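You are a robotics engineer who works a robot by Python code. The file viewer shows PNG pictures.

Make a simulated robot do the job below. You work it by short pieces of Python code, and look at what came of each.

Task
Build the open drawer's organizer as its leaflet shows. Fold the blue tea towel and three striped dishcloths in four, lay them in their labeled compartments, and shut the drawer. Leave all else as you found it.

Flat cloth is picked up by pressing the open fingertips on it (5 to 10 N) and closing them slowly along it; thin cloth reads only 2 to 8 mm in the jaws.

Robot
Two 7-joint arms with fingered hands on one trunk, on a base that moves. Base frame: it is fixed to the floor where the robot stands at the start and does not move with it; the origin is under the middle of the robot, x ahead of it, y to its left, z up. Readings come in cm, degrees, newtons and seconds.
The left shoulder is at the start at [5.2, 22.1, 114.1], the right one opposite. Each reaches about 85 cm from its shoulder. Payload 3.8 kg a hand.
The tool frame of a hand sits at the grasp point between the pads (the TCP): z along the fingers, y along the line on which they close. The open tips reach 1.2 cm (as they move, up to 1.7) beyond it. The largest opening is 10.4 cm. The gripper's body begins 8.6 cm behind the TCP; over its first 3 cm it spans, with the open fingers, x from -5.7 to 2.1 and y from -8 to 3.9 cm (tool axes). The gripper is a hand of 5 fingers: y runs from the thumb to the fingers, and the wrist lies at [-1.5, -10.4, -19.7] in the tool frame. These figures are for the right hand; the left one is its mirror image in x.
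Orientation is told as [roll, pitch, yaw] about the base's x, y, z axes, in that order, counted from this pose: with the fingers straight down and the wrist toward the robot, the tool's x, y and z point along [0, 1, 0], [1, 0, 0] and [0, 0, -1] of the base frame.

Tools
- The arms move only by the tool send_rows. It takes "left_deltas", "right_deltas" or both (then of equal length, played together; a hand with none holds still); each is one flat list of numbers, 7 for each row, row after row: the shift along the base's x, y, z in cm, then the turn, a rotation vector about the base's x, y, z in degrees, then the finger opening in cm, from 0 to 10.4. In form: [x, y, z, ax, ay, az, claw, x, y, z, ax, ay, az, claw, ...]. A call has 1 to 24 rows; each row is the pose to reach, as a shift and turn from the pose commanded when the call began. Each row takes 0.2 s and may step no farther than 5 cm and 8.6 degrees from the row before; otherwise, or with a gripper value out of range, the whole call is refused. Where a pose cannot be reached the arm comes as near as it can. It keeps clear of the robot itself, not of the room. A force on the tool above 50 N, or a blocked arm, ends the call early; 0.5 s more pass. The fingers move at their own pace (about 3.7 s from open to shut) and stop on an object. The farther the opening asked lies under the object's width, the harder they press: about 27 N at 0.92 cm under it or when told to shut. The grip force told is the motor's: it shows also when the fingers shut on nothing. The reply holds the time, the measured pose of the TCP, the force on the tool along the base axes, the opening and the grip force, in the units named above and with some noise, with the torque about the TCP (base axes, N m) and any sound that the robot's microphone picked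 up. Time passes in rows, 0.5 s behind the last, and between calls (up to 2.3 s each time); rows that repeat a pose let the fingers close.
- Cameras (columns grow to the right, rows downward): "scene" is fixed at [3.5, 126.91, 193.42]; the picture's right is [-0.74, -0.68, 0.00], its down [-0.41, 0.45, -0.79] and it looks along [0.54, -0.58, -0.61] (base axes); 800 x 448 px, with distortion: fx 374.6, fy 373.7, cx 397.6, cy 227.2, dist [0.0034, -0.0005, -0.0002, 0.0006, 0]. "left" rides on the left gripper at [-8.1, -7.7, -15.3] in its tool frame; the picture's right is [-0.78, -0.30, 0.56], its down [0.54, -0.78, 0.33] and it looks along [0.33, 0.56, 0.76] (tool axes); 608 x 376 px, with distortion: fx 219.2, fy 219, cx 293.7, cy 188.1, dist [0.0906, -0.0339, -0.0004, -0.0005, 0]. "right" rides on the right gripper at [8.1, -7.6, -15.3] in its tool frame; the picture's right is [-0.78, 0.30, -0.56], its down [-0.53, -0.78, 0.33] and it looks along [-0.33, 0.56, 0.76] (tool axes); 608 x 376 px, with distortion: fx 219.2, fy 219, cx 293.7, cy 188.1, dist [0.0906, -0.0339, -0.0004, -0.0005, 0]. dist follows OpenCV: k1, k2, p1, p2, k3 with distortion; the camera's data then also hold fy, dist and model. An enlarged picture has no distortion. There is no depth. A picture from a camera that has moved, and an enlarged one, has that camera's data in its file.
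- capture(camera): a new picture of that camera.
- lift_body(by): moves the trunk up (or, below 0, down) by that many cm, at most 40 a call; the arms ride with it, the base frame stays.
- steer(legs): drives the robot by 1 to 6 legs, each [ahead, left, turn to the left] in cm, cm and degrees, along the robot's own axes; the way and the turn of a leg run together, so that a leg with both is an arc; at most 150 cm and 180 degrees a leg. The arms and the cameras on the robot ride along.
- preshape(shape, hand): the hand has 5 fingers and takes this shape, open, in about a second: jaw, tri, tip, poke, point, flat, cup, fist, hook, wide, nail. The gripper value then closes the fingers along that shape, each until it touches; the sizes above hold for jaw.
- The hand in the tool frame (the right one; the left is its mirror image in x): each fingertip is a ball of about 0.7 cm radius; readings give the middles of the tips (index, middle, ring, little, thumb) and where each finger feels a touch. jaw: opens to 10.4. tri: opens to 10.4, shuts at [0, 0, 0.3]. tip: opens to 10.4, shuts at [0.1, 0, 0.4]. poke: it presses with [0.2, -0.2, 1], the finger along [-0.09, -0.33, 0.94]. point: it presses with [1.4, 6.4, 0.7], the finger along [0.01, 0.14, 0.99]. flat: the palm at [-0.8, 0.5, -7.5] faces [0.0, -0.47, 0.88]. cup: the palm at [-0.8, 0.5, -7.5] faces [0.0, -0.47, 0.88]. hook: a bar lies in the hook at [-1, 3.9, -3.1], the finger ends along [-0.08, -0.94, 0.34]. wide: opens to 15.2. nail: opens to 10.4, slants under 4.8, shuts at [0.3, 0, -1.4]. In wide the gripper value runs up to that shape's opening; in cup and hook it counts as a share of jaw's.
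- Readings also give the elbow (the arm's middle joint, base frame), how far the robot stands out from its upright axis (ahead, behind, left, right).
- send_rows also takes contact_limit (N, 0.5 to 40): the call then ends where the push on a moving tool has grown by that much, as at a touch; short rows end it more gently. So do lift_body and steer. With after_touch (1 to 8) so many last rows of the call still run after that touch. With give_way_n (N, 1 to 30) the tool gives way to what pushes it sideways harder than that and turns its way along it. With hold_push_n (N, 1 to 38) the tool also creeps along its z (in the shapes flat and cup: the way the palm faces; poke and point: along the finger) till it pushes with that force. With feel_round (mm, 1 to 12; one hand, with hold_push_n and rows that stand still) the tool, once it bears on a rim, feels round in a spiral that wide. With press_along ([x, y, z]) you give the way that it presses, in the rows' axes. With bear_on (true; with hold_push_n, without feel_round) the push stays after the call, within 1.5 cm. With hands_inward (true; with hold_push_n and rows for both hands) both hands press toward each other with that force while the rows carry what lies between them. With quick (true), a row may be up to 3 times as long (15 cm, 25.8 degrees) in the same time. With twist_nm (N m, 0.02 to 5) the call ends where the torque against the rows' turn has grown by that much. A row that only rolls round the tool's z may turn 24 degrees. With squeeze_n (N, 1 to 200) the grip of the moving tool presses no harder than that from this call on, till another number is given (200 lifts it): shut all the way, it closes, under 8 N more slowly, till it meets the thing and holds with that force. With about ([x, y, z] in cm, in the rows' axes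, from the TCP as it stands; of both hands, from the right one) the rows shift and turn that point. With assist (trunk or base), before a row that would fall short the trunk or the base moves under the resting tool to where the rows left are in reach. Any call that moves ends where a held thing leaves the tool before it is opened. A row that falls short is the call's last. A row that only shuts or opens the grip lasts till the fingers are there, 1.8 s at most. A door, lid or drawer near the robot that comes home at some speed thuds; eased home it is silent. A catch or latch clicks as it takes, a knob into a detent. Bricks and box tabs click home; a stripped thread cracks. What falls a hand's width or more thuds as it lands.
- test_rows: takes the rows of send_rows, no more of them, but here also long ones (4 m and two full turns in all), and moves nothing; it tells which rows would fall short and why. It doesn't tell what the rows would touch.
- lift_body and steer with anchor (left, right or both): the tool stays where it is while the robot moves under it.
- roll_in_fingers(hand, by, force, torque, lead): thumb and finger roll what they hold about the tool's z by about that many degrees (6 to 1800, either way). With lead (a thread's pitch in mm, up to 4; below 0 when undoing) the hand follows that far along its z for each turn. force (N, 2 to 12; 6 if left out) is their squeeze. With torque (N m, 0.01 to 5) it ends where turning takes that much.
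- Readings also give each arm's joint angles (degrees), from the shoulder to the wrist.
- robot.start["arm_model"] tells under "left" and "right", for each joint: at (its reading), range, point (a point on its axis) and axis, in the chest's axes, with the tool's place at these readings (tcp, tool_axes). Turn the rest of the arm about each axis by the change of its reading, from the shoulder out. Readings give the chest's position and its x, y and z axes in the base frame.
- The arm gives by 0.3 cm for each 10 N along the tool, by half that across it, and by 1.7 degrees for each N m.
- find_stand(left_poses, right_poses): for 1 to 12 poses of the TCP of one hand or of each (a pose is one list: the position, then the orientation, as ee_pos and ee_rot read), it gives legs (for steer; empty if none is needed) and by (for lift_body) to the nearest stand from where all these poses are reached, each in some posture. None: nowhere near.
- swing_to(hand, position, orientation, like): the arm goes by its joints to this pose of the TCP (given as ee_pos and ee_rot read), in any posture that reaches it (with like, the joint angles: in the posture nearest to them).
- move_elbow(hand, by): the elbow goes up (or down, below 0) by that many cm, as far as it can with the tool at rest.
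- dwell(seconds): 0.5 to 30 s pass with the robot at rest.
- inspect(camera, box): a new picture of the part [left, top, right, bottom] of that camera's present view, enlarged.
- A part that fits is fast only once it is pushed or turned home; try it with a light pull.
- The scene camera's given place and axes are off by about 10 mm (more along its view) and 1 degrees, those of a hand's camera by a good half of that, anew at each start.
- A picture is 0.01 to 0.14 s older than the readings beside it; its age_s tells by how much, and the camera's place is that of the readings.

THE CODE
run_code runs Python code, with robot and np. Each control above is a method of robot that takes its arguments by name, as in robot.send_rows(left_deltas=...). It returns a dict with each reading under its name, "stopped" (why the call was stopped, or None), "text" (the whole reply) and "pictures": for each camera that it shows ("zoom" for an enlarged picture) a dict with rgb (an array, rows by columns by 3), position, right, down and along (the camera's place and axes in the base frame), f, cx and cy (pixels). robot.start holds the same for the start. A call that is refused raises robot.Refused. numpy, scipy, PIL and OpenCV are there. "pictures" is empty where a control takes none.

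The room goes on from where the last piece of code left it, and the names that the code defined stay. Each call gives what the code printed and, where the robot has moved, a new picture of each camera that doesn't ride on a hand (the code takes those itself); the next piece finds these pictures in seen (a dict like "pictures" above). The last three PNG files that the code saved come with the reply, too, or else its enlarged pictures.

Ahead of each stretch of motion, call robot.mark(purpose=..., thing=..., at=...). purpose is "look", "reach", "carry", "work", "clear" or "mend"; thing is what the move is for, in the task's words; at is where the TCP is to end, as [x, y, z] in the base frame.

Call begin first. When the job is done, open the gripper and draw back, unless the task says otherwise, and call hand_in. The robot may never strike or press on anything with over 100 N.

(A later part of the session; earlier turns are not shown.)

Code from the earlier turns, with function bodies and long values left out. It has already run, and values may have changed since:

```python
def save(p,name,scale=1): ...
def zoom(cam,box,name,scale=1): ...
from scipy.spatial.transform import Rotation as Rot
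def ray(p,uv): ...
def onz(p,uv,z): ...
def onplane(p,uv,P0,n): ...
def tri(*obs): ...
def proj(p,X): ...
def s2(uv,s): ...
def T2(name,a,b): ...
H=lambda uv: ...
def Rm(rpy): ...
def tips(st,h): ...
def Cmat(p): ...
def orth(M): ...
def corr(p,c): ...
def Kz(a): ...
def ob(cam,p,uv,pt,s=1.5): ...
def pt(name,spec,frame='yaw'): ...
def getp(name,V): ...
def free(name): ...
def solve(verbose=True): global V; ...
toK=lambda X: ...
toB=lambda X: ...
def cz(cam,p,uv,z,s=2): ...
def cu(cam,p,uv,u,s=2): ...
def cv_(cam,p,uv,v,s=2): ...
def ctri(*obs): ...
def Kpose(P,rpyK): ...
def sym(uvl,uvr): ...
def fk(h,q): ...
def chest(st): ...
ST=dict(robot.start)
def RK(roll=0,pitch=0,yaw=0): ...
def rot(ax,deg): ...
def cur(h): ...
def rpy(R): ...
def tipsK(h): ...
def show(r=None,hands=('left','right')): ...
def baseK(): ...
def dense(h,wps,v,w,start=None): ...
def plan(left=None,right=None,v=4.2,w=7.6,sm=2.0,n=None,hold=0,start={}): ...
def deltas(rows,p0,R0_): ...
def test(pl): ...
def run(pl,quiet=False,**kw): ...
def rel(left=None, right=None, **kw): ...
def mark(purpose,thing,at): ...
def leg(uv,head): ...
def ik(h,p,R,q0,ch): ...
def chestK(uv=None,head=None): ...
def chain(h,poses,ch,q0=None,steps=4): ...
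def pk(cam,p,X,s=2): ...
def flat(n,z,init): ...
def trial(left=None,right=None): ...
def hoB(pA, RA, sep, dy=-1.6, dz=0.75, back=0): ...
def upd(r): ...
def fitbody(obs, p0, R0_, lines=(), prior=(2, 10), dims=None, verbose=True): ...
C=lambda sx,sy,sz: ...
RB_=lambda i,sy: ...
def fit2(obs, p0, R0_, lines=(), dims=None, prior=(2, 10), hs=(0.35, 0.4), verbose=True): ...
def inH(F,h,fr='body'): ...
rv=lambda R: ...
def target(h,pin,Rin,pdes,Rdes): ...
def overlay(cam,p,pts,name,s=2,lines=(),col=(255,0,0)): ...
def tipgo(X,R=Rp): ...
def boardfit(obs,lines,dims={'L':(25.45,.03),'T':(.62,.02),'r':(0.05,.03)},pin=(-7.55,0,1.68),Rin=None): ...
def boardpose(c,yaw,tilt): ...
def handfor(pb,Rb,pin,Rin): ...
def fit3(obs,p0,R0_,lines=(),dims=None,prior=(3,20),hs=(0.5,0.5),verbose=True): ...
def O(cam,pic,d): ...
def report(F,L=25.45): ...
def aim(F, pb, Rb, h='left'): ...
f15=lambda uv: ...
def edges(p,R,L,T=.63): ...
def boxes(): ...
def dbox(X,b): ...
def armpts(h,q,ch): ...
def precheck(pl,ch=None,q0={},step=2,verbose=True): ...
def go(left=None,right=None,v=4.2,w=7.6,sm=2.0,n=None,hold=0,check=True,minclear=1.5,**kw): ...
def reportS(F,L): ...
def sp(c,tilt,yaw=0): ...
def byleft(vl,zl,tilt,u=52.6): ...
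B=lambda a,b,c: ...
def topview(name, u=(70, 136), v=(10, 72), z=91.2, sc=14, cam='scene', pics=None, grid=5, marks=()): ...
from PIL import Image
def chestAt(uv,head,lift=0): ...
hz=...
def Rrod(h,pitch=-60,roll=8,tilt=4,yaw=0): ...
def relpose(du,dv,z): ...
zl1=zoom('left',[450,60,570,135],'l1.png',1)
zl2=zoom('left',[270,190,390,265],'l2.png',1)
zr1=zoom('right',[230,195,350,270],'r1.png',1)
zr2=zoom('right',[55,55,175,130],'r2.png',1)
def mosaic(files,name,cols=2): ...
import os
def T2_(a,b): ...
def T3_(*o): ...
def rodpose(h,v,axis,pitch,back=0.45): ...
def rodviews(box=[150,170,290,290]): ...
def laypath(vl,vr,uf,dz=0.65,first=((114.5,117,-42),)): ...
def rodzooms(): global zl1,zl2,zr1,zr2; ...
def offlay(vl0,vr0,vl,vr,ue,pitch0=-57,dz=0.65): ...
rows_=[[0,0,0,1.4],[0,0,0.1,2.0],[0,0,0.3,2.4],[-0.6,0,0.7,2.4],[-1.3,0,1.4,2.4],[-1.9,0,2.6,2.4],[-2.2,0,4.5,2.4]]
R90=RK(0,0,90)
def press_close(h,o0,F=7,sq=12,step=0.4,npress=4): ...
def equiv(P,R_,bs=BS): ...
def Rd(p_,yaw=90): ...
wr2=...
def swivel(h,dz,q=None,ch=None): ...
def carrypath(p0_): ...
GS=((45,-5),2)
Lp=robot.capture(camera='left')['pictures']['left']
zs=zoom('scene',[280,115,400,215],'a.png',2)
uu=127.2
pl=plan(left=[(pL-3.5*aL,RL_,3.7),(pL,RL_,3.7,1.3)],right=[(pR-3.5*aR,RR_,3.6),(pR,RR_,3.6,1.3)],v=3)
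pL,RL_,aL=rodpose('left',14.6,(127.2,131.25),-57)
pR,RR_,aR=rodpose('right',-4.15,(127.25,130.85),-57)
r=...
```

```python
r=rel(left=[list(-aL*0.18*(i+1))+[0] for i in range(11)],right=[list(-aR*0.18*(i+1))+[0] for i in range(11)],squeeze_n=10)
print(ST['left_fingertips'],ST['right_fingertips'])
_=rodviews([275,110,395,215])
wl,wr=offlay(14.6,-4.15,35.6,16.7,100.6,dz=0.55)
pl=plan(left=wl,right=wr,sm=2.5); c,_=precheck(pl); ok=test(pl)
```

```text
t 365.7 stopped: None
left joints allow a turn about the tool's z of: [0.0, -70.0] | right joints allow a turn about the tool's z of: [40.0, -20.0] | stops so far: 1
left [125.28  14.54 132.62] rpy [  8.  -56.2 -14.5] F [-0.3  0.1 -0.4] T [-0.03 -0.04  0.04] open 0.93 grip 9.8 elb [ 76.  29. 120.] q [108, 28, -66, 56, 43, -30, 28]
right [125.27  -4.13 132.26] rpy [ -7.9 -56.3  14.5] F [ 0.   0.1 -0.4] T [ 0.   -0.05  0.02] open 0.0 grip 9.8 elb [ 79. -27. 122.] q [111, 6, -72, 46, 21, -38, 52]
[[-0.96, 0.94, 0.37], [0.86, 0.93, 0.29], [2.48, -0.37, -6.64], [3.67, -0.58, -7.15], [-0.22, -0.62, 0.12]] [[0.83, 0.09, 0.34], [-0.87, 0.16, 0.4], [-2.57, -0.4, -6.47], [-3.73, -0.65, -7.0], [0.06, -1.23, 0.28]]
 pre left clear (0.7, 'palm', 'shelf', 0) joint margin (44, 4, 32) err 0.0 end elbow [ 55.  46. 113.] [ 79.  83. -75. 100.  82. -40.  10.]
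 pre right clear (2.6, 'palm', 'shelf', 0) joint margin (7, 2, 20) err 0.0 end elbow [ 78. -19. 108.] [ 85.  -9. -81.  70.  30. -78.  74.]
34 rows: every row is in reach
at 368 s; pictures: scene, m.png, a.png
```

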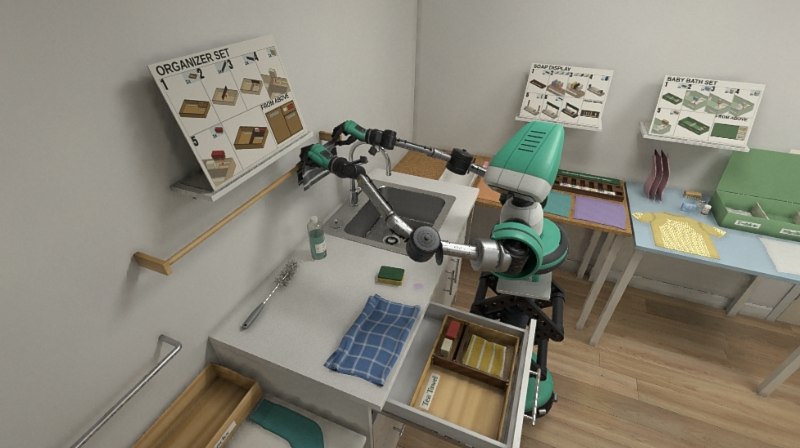

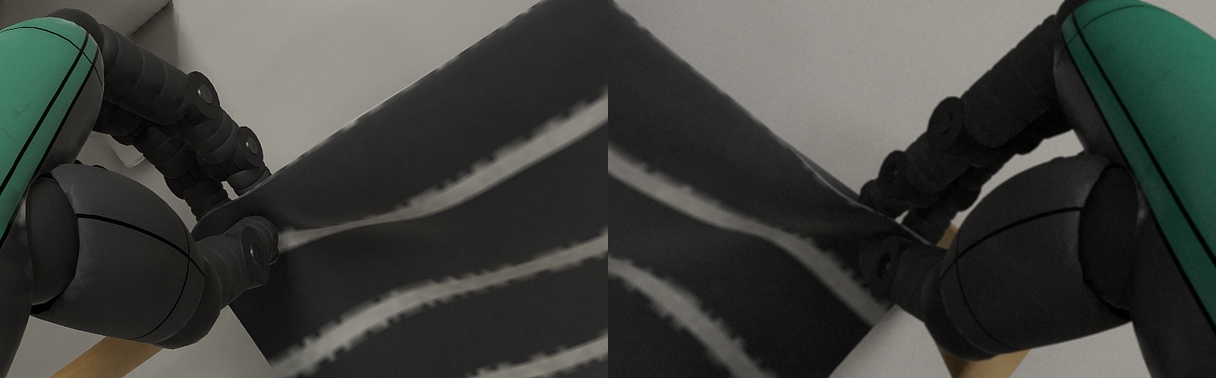

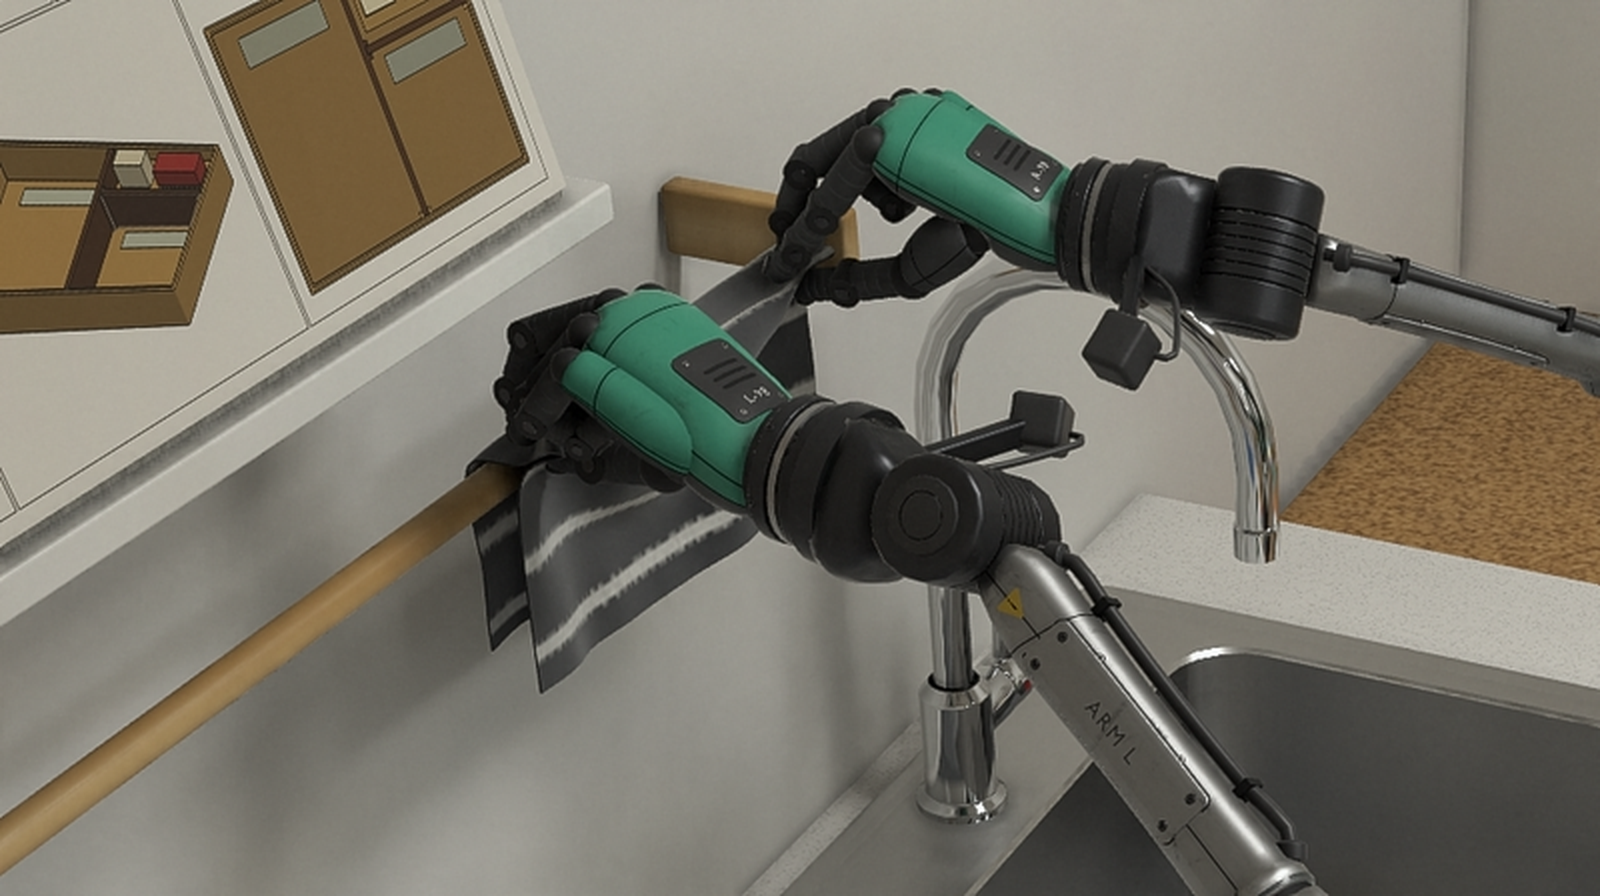

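```python
mark('carry','grey striped dishcloth (off the rail, lay it on the counter folded in half)',(100.6,35.6,93.4))
r=go(left=wl[:3],right=wr[:3],sm=2.5,minclear=0.3,squeeze_n=12)
Lp=robot.capture(camera='left')['pictures']['left']; save(Lp,'l.png',2)
_=zoom('scene',[280,130,420,250],'a.png',2)
```

```text
pre left clear (0.7, 'palm', 'shelf', 0) joint margin (50, 4, 12) err 0.0 end elbow [ 67.  40. 118.] [106.  56. -62.  94.  54. -49.  32.]
 pre right clear (2.6, 'palm', 'shelf', 0) joint margin (29, 2, 0) err 0.0 end elbow [ 79. -30. 122.] [112.  12. -70.  80.  26. -71.  59.]
13 rows: every row is in reach
t 370.7 stopped: None
left joints allow a turn about the tool's z of: [100.0, -140.0] | right joints allow a turn about the tool's z of: [70.0, -100.0] | stops so far: 1
left [111.01  20.96 130.98] rpy [  4.9 -47.6 -12. ] F [-0.2 -0.6 -0.4] T [ 0.   -0.02  0.13] open 0.57 grip 12.4 elb [ 67.  40. 118.] q [104, 56, -60, 94, 54, -50, 31]
right [110.94   2.13 130.4 ] rpy [ -5.1 -47.2  11.9] F [ 0.   0.1 -0.5] T [ 0.   -0.05  0.01] open 0.0 grip 12.1 elb [ 79. -30. 123.] q [113, 12, -71, 80, 26, -71, 59]
at 372 s; pictures: scene, l.png, a.png
```

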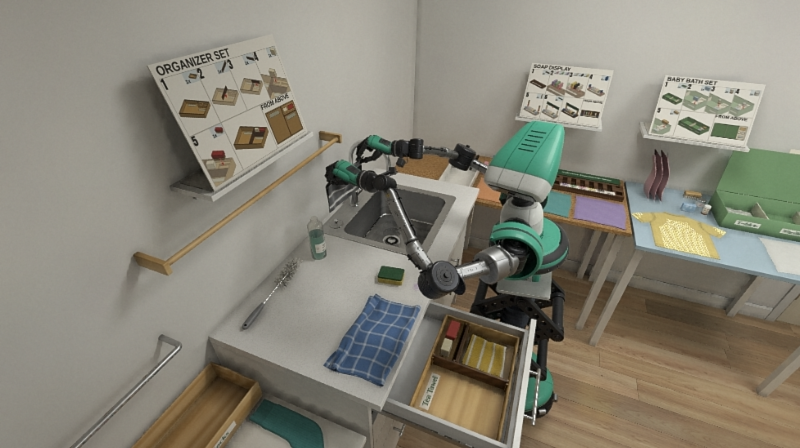

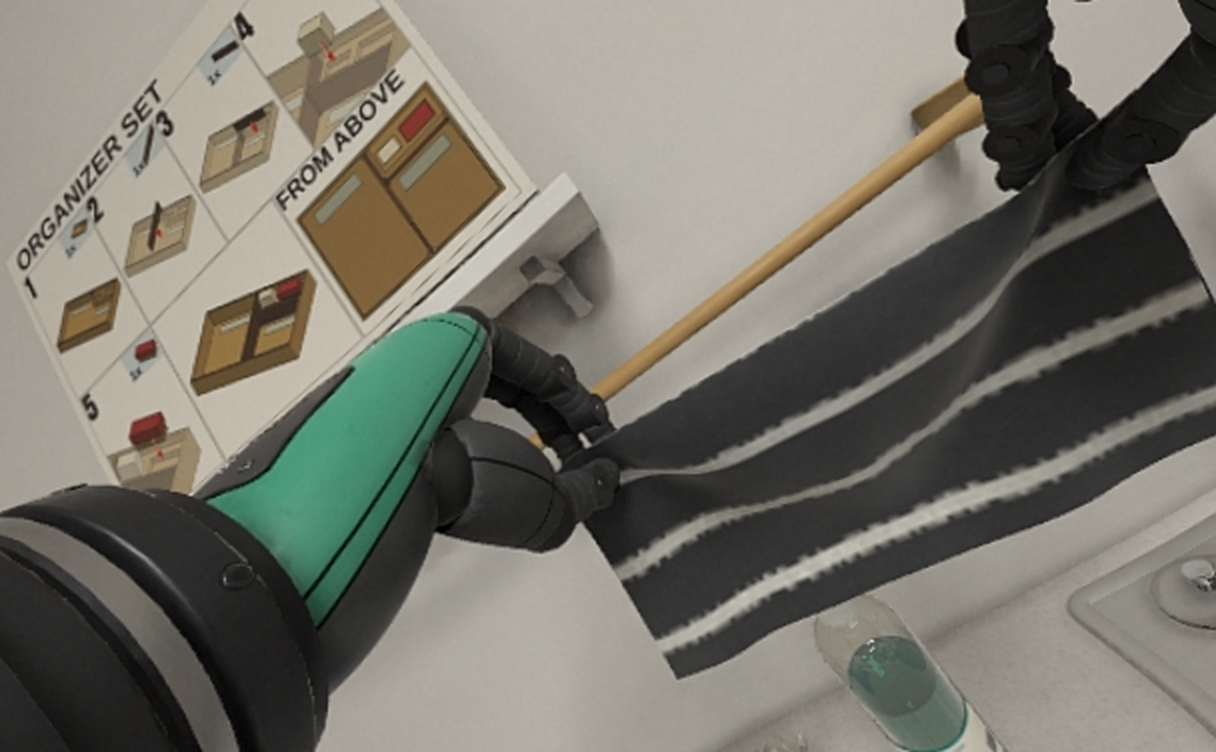

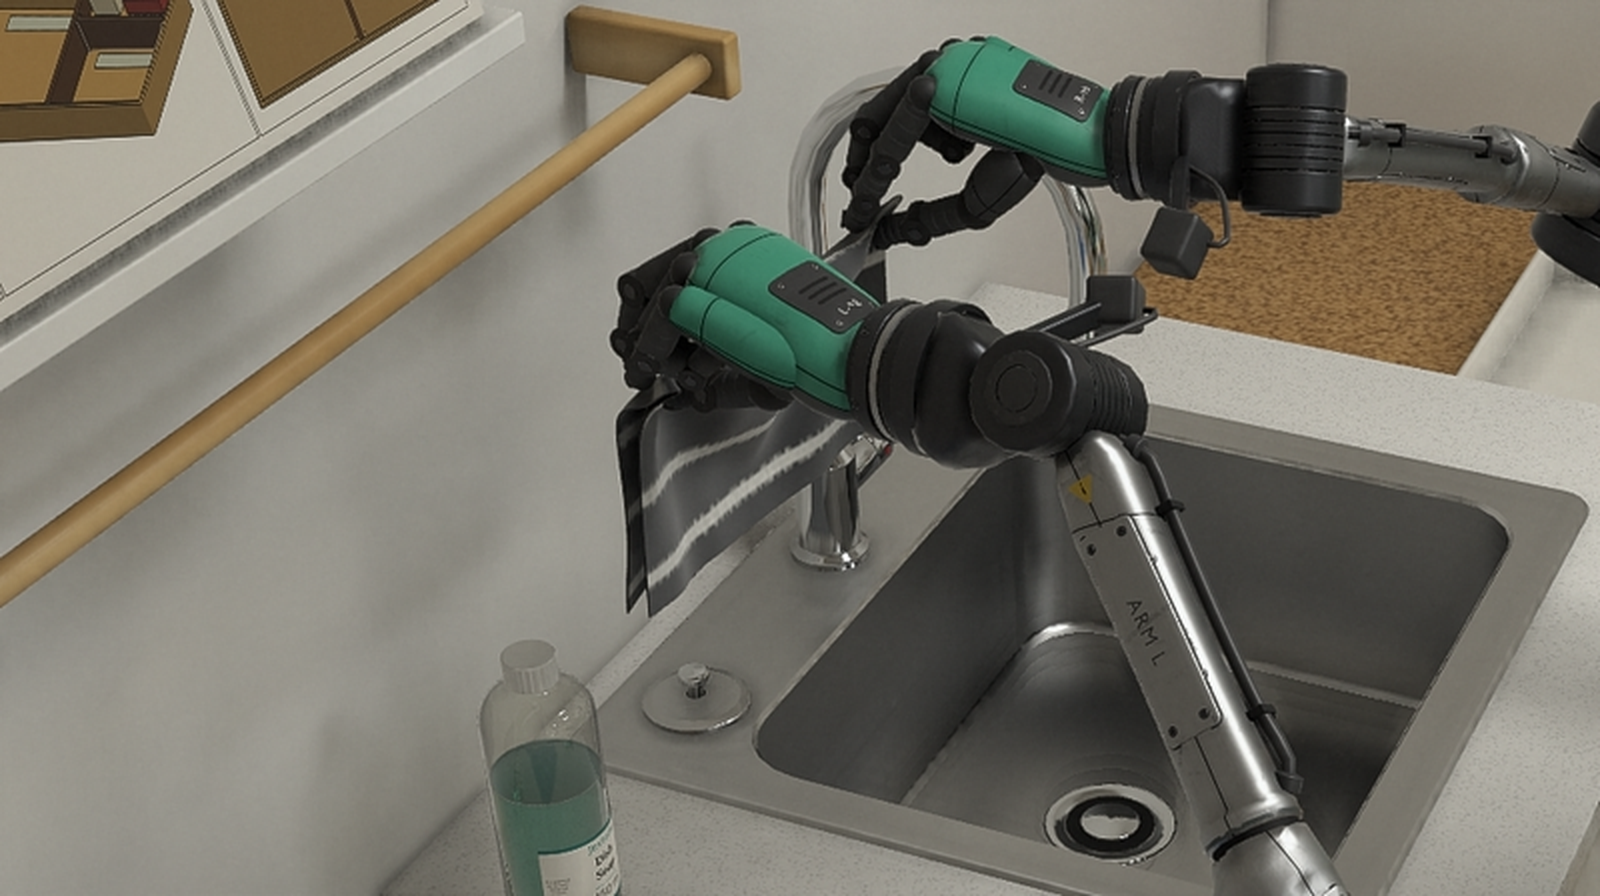

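```python
r=go(left=wl[3:],right=wr[3:],sm=2.5,minclear=1)
if not r['stopped']:
    _=hz('left','l.png',[220,30,608,300])
    mark('clear','grey striped dishcloth',(98.5,35.6,98))
    r=rel(left=rows_,right=rows_)
_=hz('left','l2.png',[220,30,608,300]); mosaic(['l.png','l2.png'],'m.png'); os.remove('l.png'); os.remove('l2.png')
za=zoom('scene',[290,220,440,350],'a.png',2)
```

```text
pre left clear (6.2, 'palm', 'counter', 23) joint margin (44, 4, 22) err 0.0 end elbow [ 55.  46. 113.] [ 77.  83. -72. 100.  82. -40.  10.]
 pre right clear (5.7, 'palm', 'counter', 23) joint margin (7, 2, 10) err 0.0 end elbow [ 78. -19. 108.] [ 85.  -9. -82.  70.  30. -77.  74.]
24 rows: every row is in reach
t 377.2 stopped: None
left joints allow a turn about the tool's z of: [130.0, -180.0] | right joints allow a turn about the tool's z of: [30.0, -100.0] | stops so far: 1
left [100.58  35.65  93.46] rpy [-2.5 -9.4 -7.7] F [-0.1 -0.5 -0.1] T [ 0.02 -0.02  0.03] open 0.57 grip 12.6 elb [ 55.  46. 113.] q [75, 83, -70, 100, 81, -41, 11]
right [100.62  16.7   92.92] rpy [ 2.6 -9.9  8.1] F [ 0.3  0.4 -0.4] T [-0.01 -0.01  0.01] open 0.0 grip 11.9 elb [ 79. -19. 111.] q [90, -8, -88, 70, 36, -75, 78]
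t 380.6 stopped: None
left joints allow a turn about the tool's z of: [160.0, -170.0] | right joints allow a turn about the tool's z of: [30.0, -110.0] | stops so far: 1
left [98.34 35.58 98.04] rpy [-2.5 -9.4 -7.8] F [-0.   0.2 -0.1] T [-0.04 -0.01  0.  ] open 2.28 grip 0.1 elb [ 53.  46. 114.] q [78, 88, -67, 106, 84, -46, 11]
right [98.39 16.66 97.42] rpy [ 2.6 -9.9  8.1] F [ 0.1 -0.  -0.5] T [ 0.01 -0.01  0.02] open 2.16 grip 0.0 elb [ 79. -20. 113.] q [96, -7, -87, 76, 41, -80, 80]
at 381 s; pictures: scene, m.png, a.png
```

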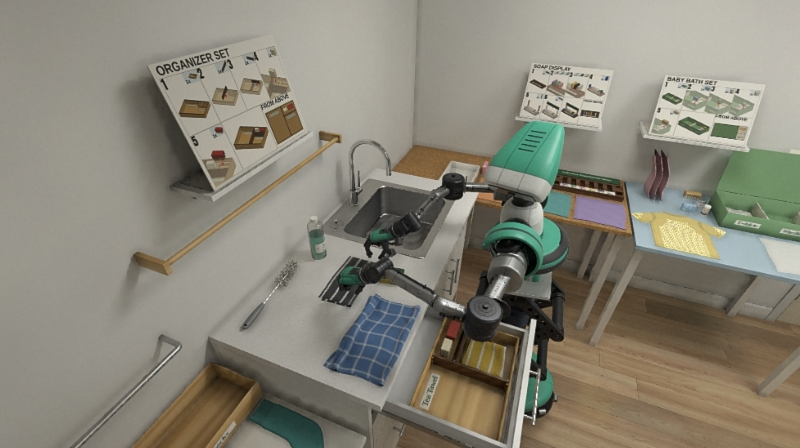

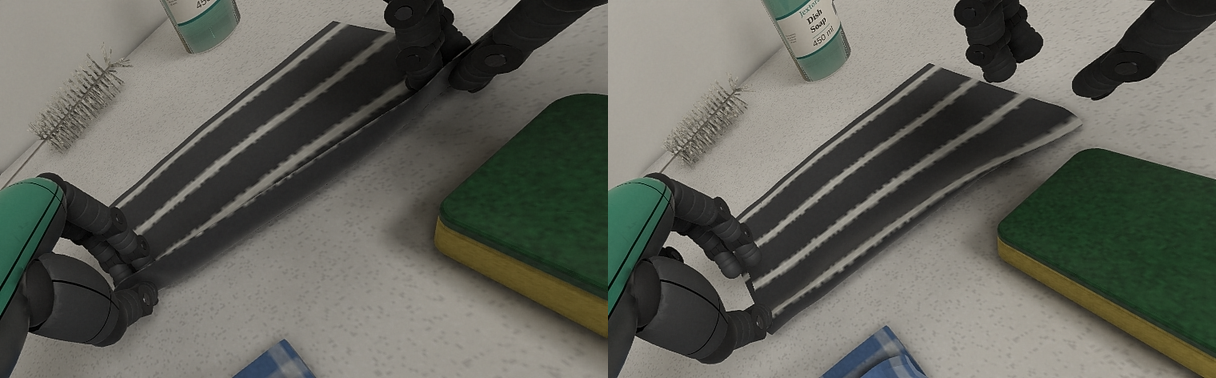

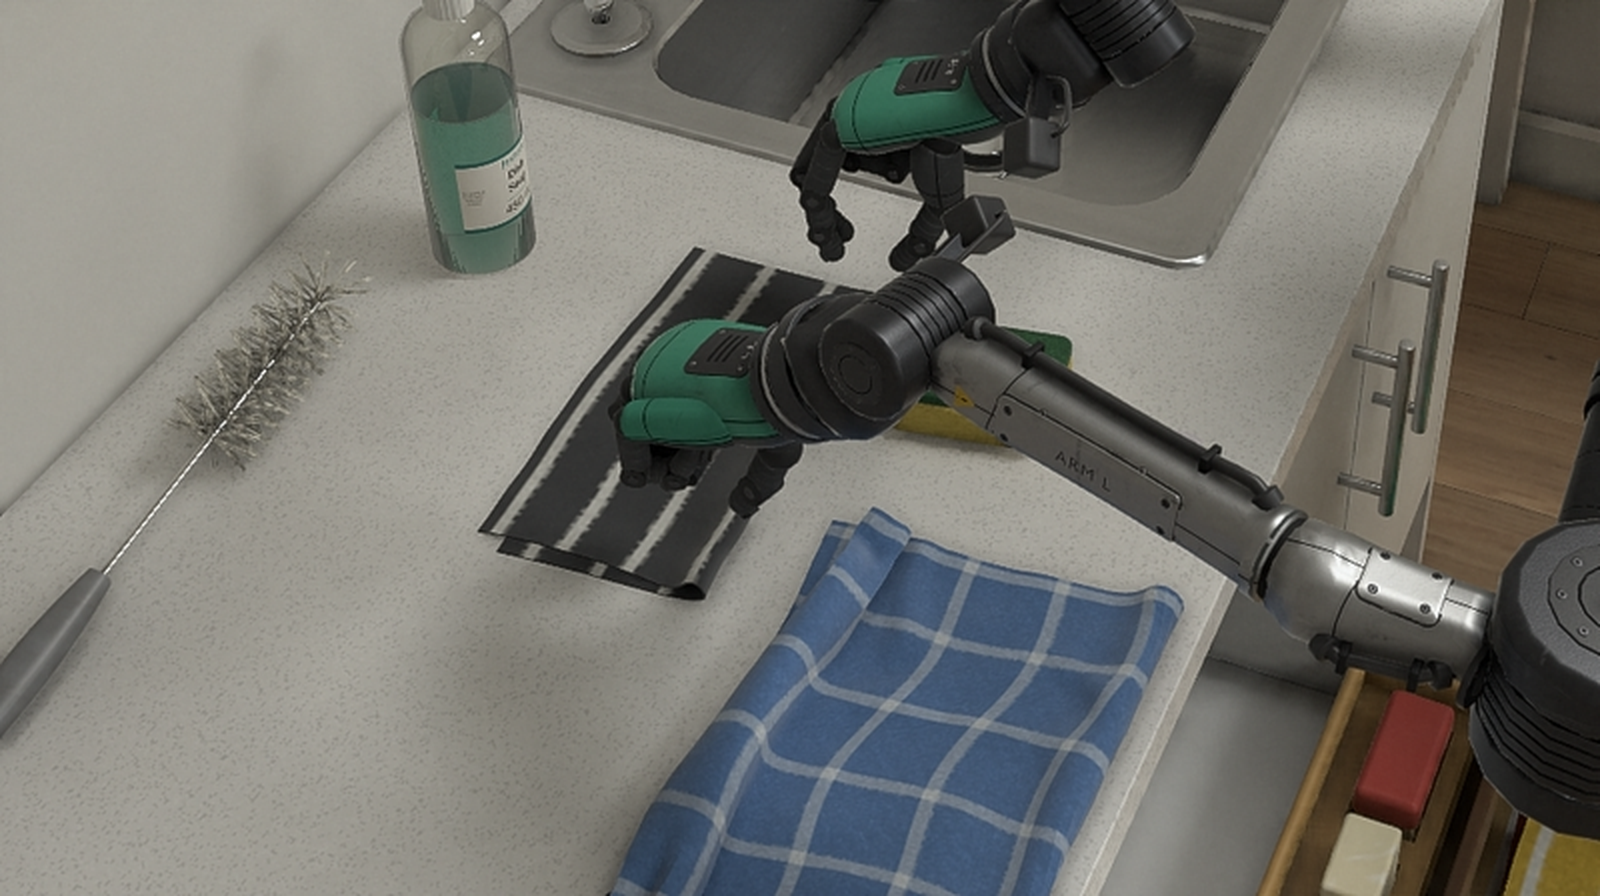

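```python
TS=((44,-9.5),70)
wl=[((97,34,105),RK(0,-10,0),3.0)]; wr=[((96,16,104),RK(0,-5,35),4.4)]
pl=plan(left=wl,right=wr); c,qq=precheck(pl); test(pl)
b_,hd=baseK(); q=qq['right']
for t_ in np.linspace(0,1,8):
    ch=chestAt(b_+(np.array(TS[0])-b_)*t_,hd+(TS[1]-hd)*t_,0); q,e,el=ik('right',np.array(wr[0][0],float),wr[0][1],q,ch)
    m=min((round(float(dbox(X,b)-rad),1),n,bn) for n,(X,rad) in armpts('right',q,ch).items() for bn,b in boxes().items()); print(q.round(0),round(e,2),el.round(0),m)
qr=chain('right',[((103,26,104),R90),((105,26.5,92),R90)],ch,q0=q)
def Rtw(h,pitch=0,tilt=13,roll=6):
    s_=1 if h=='left' else -1
    return RK(0,pitch,90)@Rot.from_euler('z',s_*roll,degrees=True).as_matrix()@Rot.from_euler('y',-s_*tilt,degrees=True).as_matrix()
for h,u_,u2,q0 in(('left',77,46.8,qq['left']),('right',91.3,61.1,qr)):
    s_=1 if h=='left' else -1
    print(h,'cam',(np.array([u_,46,92.5])+Rtw(h)@np.array([-8.1*s_,-7.7,-15.3])).round(1))
    chain(h,[((u_,46,102),Rtw(h)),((u_,46,92.5),Rtw(h)),((u_-2,46,112),Rtw(h,-10)),((u2,62,104),Rtw(h,-40)),((u2,64,95),Rtw(h,-45)),((u2,55,88),Rtw(h,-30)),((u2,44,80.5),Rtw(h,-8))],ch,q0=q0)
```

```text
pre left clear (11.2, 'palm', 'counter', 0) joint margin (31, 4, 4) err 0.0 end elbow [ 53.  46. 115.] [ 84.  87. -61. 113.  75. -61.  28.]
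 pre right clear (10.6, 'palm', 'counter', 0) joint margin (16, 2, 0) err 0.0 end elbow [ 80. -24. 116.] [100.  -0. -78.  81.  58. -73.  49.]
6 rows: every row is in reach
[100.  -1. -77.  80.  59. -74.  48.] 0.0 [ 80. -23. 116.] (16.9, 'palm', 'counter')
[ 99.  12. -77.  89.  57. -77.  54.] 0.0 [ 83. -24. 115.] (16.9, 'palm', 'counter')
[ 99.  24. -76.  98.  56. -81.  58.] 0.0 [ 87. -24. 115.] (14.9, 'elbow', 'tap')
[ 98.  37. -75. 106.  56. -85.  62.] 0.0 [ 90. -24. 115.] (11.9, 'elbow', 'tap')
[ 97.  51. -74. 114.  57. -87.  65.] 0.0 [ 92. -24. 114.] (9.6, 'elbow', 'tap')
[ 96.  66. -72. 122.  58. -89.  68.] 0.0 [ 94. -23. 114.] (8.0, 'elbow', 'tap')
[ 96.  81. -71. 128.  60. -89.  69.] 0.0 [ 94. -23. 115.] (7.3, 'elbow', 'tap')
[ 97.  98. -71. 134.  63. -88.  69.] 0.0 [ 94. -24. 115.] (7.9, 'elbow', 'tap')
right [103  26 104] [ 96.  81. -72.  90.  97. -69. -11.] err 0.0 elbow [ 96. -15. 115.]
right [105.   26.5  92. ] [ 85.  81. -79.  88.  99. -52. -18.] err 0.0 elbow [ 96. -15. 113.]
left cam [ 80.6  37.9 109.2]
left [ 77  46 102] [ 96.  -2. -74.  61.  47. -82.  79.] err 0.0 elbow [ 39.  29. 114.]
left [77.  46.  92.5] [ 88.  -1. -79.  63.  42. -75.  84.] err 0.0 elbow [ 38.  29. 109.]
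left [ 75  46 112] [105.   1. -72.  69.  45. -88.  78.] err 0.0 elbow [ 37.  29. 118.]
left [ 46.8  62.  104. ] [ 88.  56. -81. 106.  12. -57.  85.] err 0.0 elbow [ 10.  28. 111.]
left [46.8 64.  95. ] [ 77.  52. -84.  98. -11. -51. 100.] err 0.0 elbow [ 11.  28. 107.]
left [46.8 55.  88. ] [ 74.  57. -86. 111.   1. -59.  98.] err 0.0 elbow [  9.  27. 106.]
left [46.8 44.  80.5] [ 70.  58. -88. 120.  19. -64.  98.] err 0.0 elbow [  8.  26. 106.]
right cam [ 87.7  37.9 109.2]
right [ 91.3  46.  102. ] [ 99.  40. -76.  53. 102. -68. -12.] err 0.0 elbow [ 91.   5. 115.]
right [91.3 46.  92.5] [ 89.  41. -77.  54. 102. -59. -16.] err 0.0 elbow [ 91.   4. 111.]
right [ 89.3  46.  112. ] [104.  45. -72.  63. 101. -66.  -6.] err 0.0 elbow [ 92.   3. 117.]
right [ 61.1  62.  104. ] [ 85.  16. -71.  69.  38. -26.  41.] err 0.0 elbow [ 81.  13. 108.]
right [61.1 64.  95. ] [ 72.   9. -65.  57.  20. -12.  42.] err 0.0 elbow [ 78.  12. 102.]
right [61.1 55.  88. ] [ 66.  22. -69.  80.  27. -29.  44.] err 0.0 elbow [ 83.   8. 100.]
right [61.1 44.  80.5] [ 64.  32. -74.  94.  42. -46.  43.] err 0.0 elbow [ 86.   4. 100.]
at 381 s; pictures: scene
```

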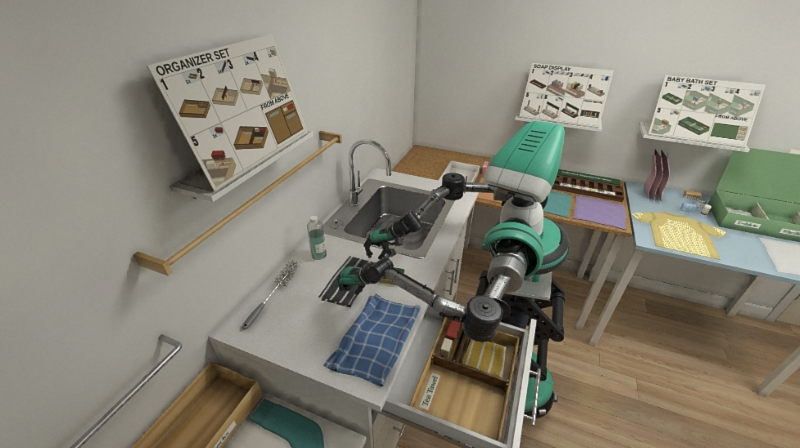

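```python
print(TS, baseK())
zoom('scene',[300,0,800,280],'a.png',2)
```

```text
((44, -9.5), 70) (array([44.75, -5.38]), 1.3000000000000007)
at 381 s; pictures: a.png
```

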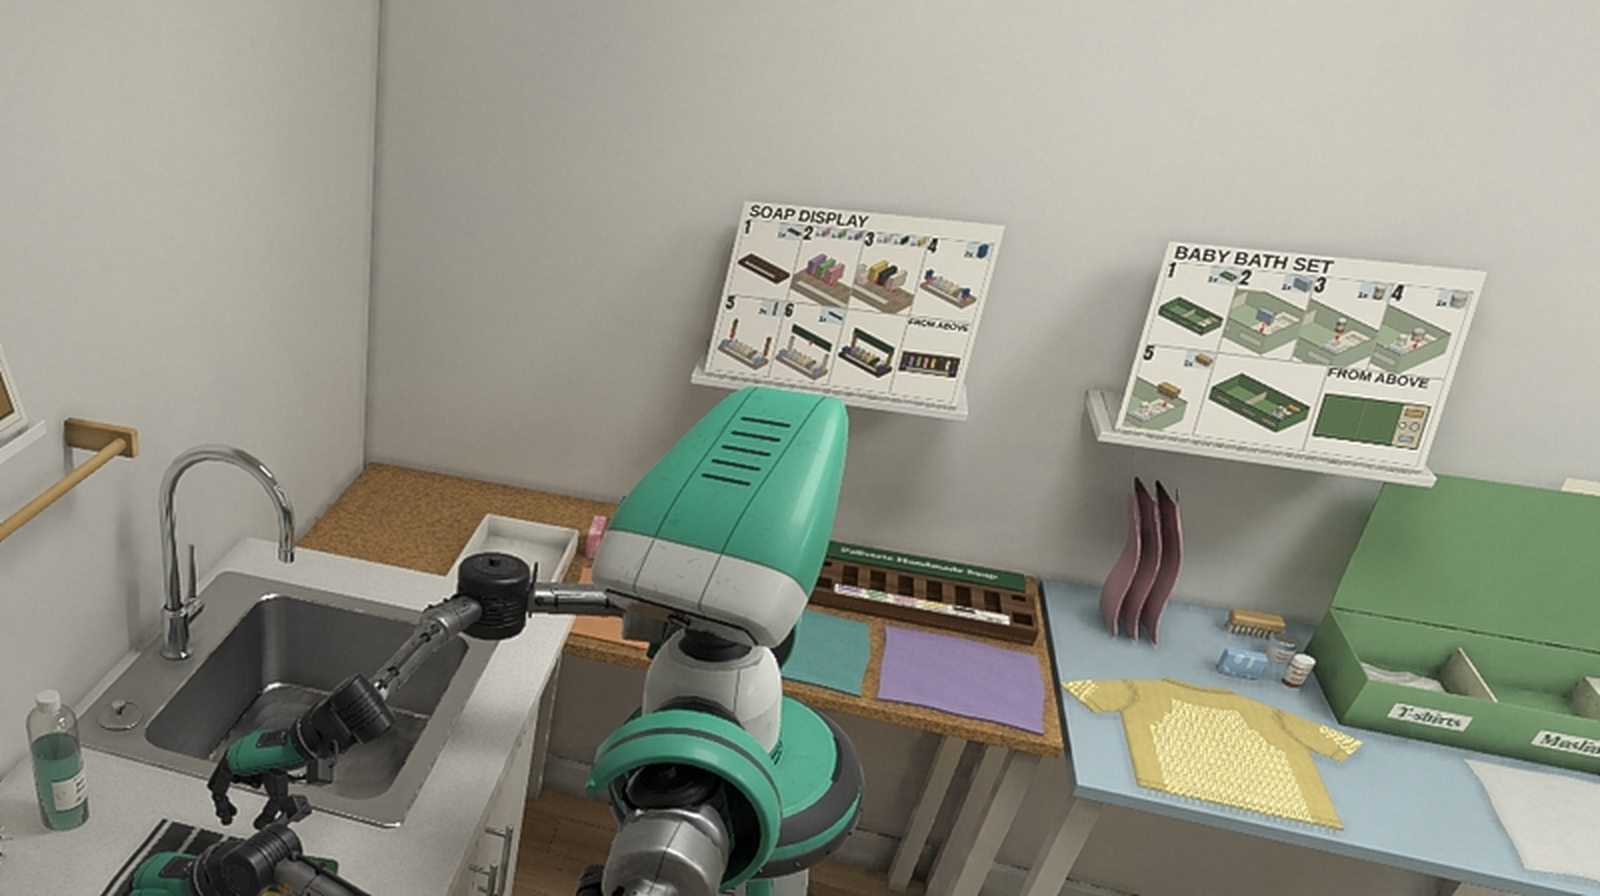

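```python
zoom('scene',[200,180,600,448],'a.png',3)
for h in pl: print(h,[(p.round(1),o) for p,R,o in pl[h]])
print(wr2)
print(boxes())
```

```text
left [(array([98.3, 35.5, 98.5]), 2.55), (array([98. , 35.2, 99.8]), 2.7), (array([ 97.7,  34.8, 101.5]), 2.85), (array([ 97.3,  34.4, 103.3]), 3.0), (array([ 97.1,  34.1, 104.5]), 3.0), (array([ 97.,  34., 105.]), 3.0)]
right [(array([98.2, 16.6, 97.9]), 2.9), (array([97.8, 16.5, 99.1]), 3.4000000000000004), (array([ 97.2,  16.3, 100.7]), 3.9000000000000004), (array([ 96.6,  16.2, 102.4]), 4.4), (array([ 96.2,  16. , 103.5]), 4.4), (array([ 96.,  16., 104.]), 4.4)]
[((49.6, 44, 88.3), array([[-1.  ,  0.  ,  0.  ],
       [ 0.  ,  0.85,  0.53],
       [ 0.  ,  0.53, -0.85]]), 0, 1.5), ((49.6, 39.5, 87), array([[-1.  ,  0.  ,  0.  ],
       [ 0.  ,  0.87,  0.5 ],
       [ 0.  ,  0.5 , -0.87]]), 0, 1.5), ((49.6, 33, 84), array([[-1.  ,  0.  ,  0.  ],
       [ 0.  ,  0.91,  0.42],
       [ 0.  ,  0.42, -0.91]]), 0, 1.5), ((49.6, 29, 81.4), array([[-1.  ,  0.  ,  0.  ],
       [ 0.  ,  0.98,  0.21],
       [ 0.  ,  0.21, -0.98]]), 0, 1.2), ((49.6, 26.5, 80.0), array([[-1.  ,  0.  ,  0.  ],
       [ 0.  ,  1.  ,  0.05],
       [ 0.  ,  0.05, -1.  ]]), 0, 1.0)]
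{'front': ((35.699999999999996, 14.7, 73), (37.699999999999996, 65.5, 87.8)), 'handle': ((31.1, 28, 78), (35.8, 51, 81.5)), 'dwallL': ((36.8, 60.3, 74), (78, 62.3, 84.6)), 'dwallR': ((36.8, 18.2, 74), (78, 20, 84.6)), 'org': ((36.8, 20, 74), (67.3, 60, 82.2)), 'counter': ((73.3, -62, 87.5), (135, 67.4, 91.1)), 'cab': ((77, -62, 0), (135, 66, 88)), 'wall': ((134.8, -200, 0), (150, 200, 250)), 'shelf': ((120.5, -2, 141.5), (135, 61, 200)), 'bottle': ((120, 15, 91), (127, 22, 113)), 'tap': ((107, -25, 91), (131, -20, 124))}
at 381 s; pictures: none, as the robot has not moved
```

```python
zoom('scene',[200,180,600,448],'w1.png',3)
import os; print(os.getcwd(), os.path.getmtime('w1.png'))
```

```text
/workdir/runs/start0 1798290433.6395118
at 381 s; pictures: none, as the robot has not moved
```

View /workdir/runs/start0/w1.png

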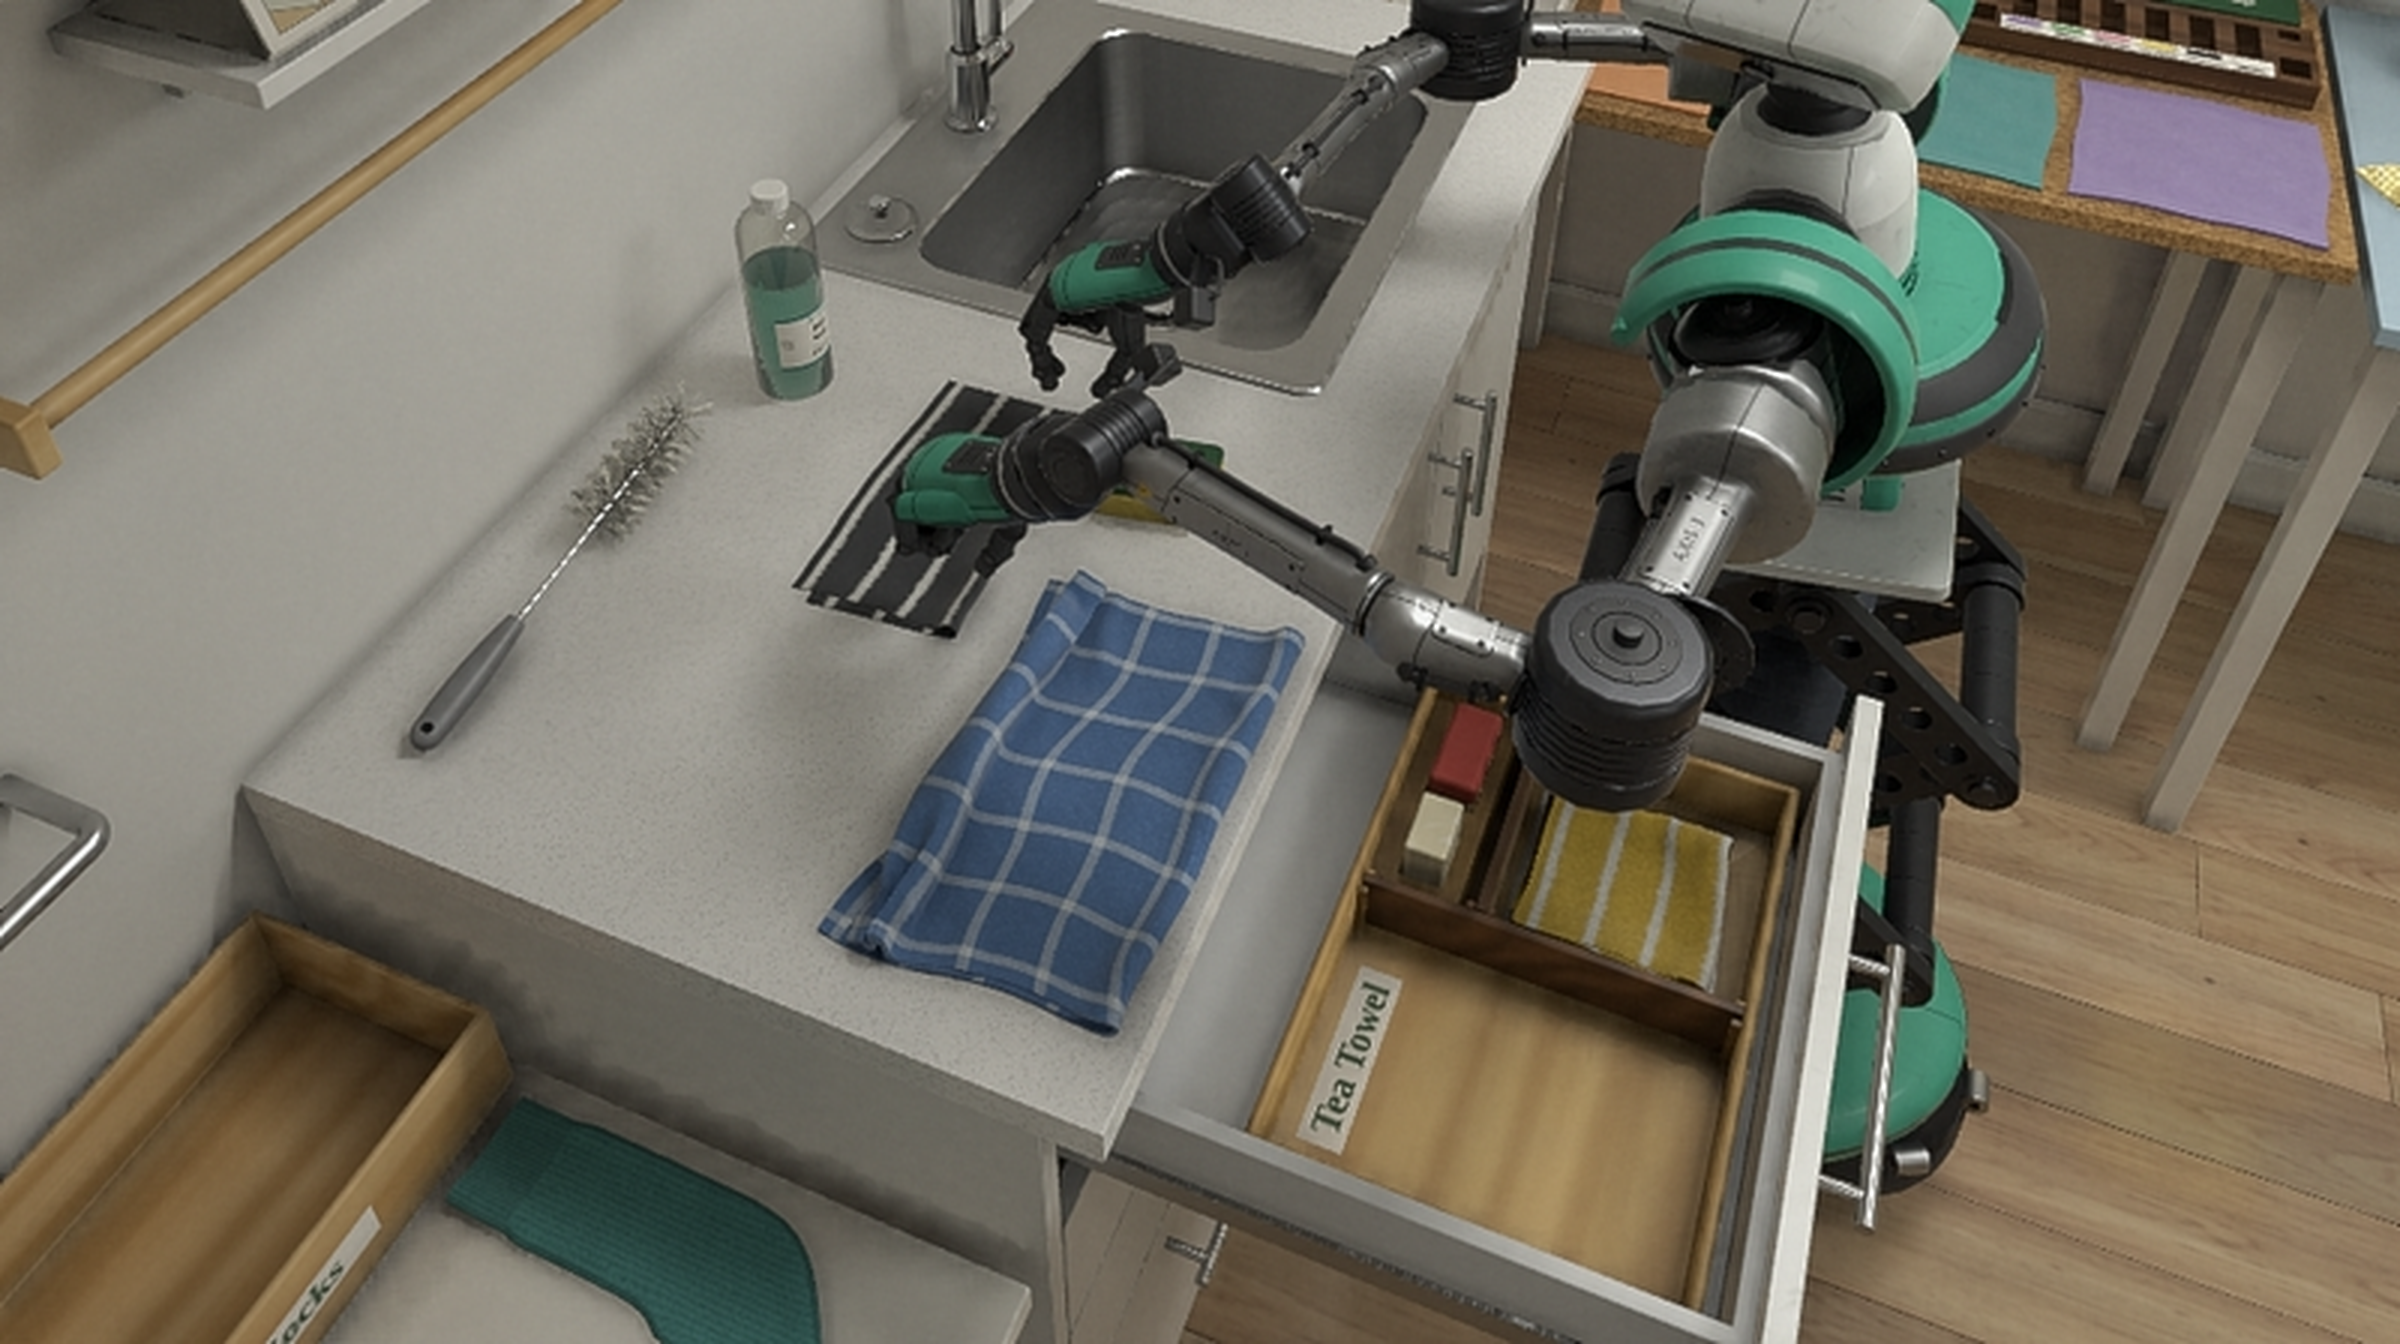

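```python
print(os.path.getsize('w1.png'), Image.open('w1.png').size, os.path.getsize('a.png'))
```

```text
2665621 (2400, 1344) 2666483
at 381 s; pictures: none, as the robot has not moved
```

```python
mark('clear','grey striped dishcloth',(97,34,105))
c,_=precheck(pl)
r=run(pl)
print(leg(*TS))
save(robot.capture(camera='right')['pictures']['right'],'r1.png',2)
topview('t1.png',u=(90,120),v=(6,46),cam='right',sc=20)
```

```text
pre left clear (11.2, 'palm', 'counter', 0) joint margin (31, 4, 4) err 0.0 end elbow [ 53.  46. 115.] [ 84.  87. -61. 113.  75. -61.  28.]
 pre right clear (10.6, 'palm', 'counter', 0) joint margin (16, 2, 0) err 0.0 end elbow [ 80. -24. 116.] [100.  -0. -78.  81.  58. -73.  49.]
t 382.2 stopped: None
left joints allow a turn about the tool's z of: [180.0, -160.0] | right joints allow a turn about the tool's z of: [60.0, -80.0] | stops so far: 1
left [ 97.04  34.03 104.98] rpy [  0.1 -10.2  -0. ] F [ 0.3 -0.  -0.5] T [-0.02 -0.01  0.03] open 2.88 grip 0.1 elb [ 53.  46. 115.] q [83, 87, -61, 113, 74, -60, 28]
right [ 96.06  16.07 104.03] rpy [-0.1 -5.1 35.1] F [ 0.1  0.2 -0.6] T [-0.   -0.03  0.  ] open 4.17 grip 0.1 elb [ 80. -24. 118.] q [104, 0, -82, 81, 63, -70, 50]
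[-3.2, -3.1, 68.7]
at 382 s; pictures: scene, r1.png, t1.png
```

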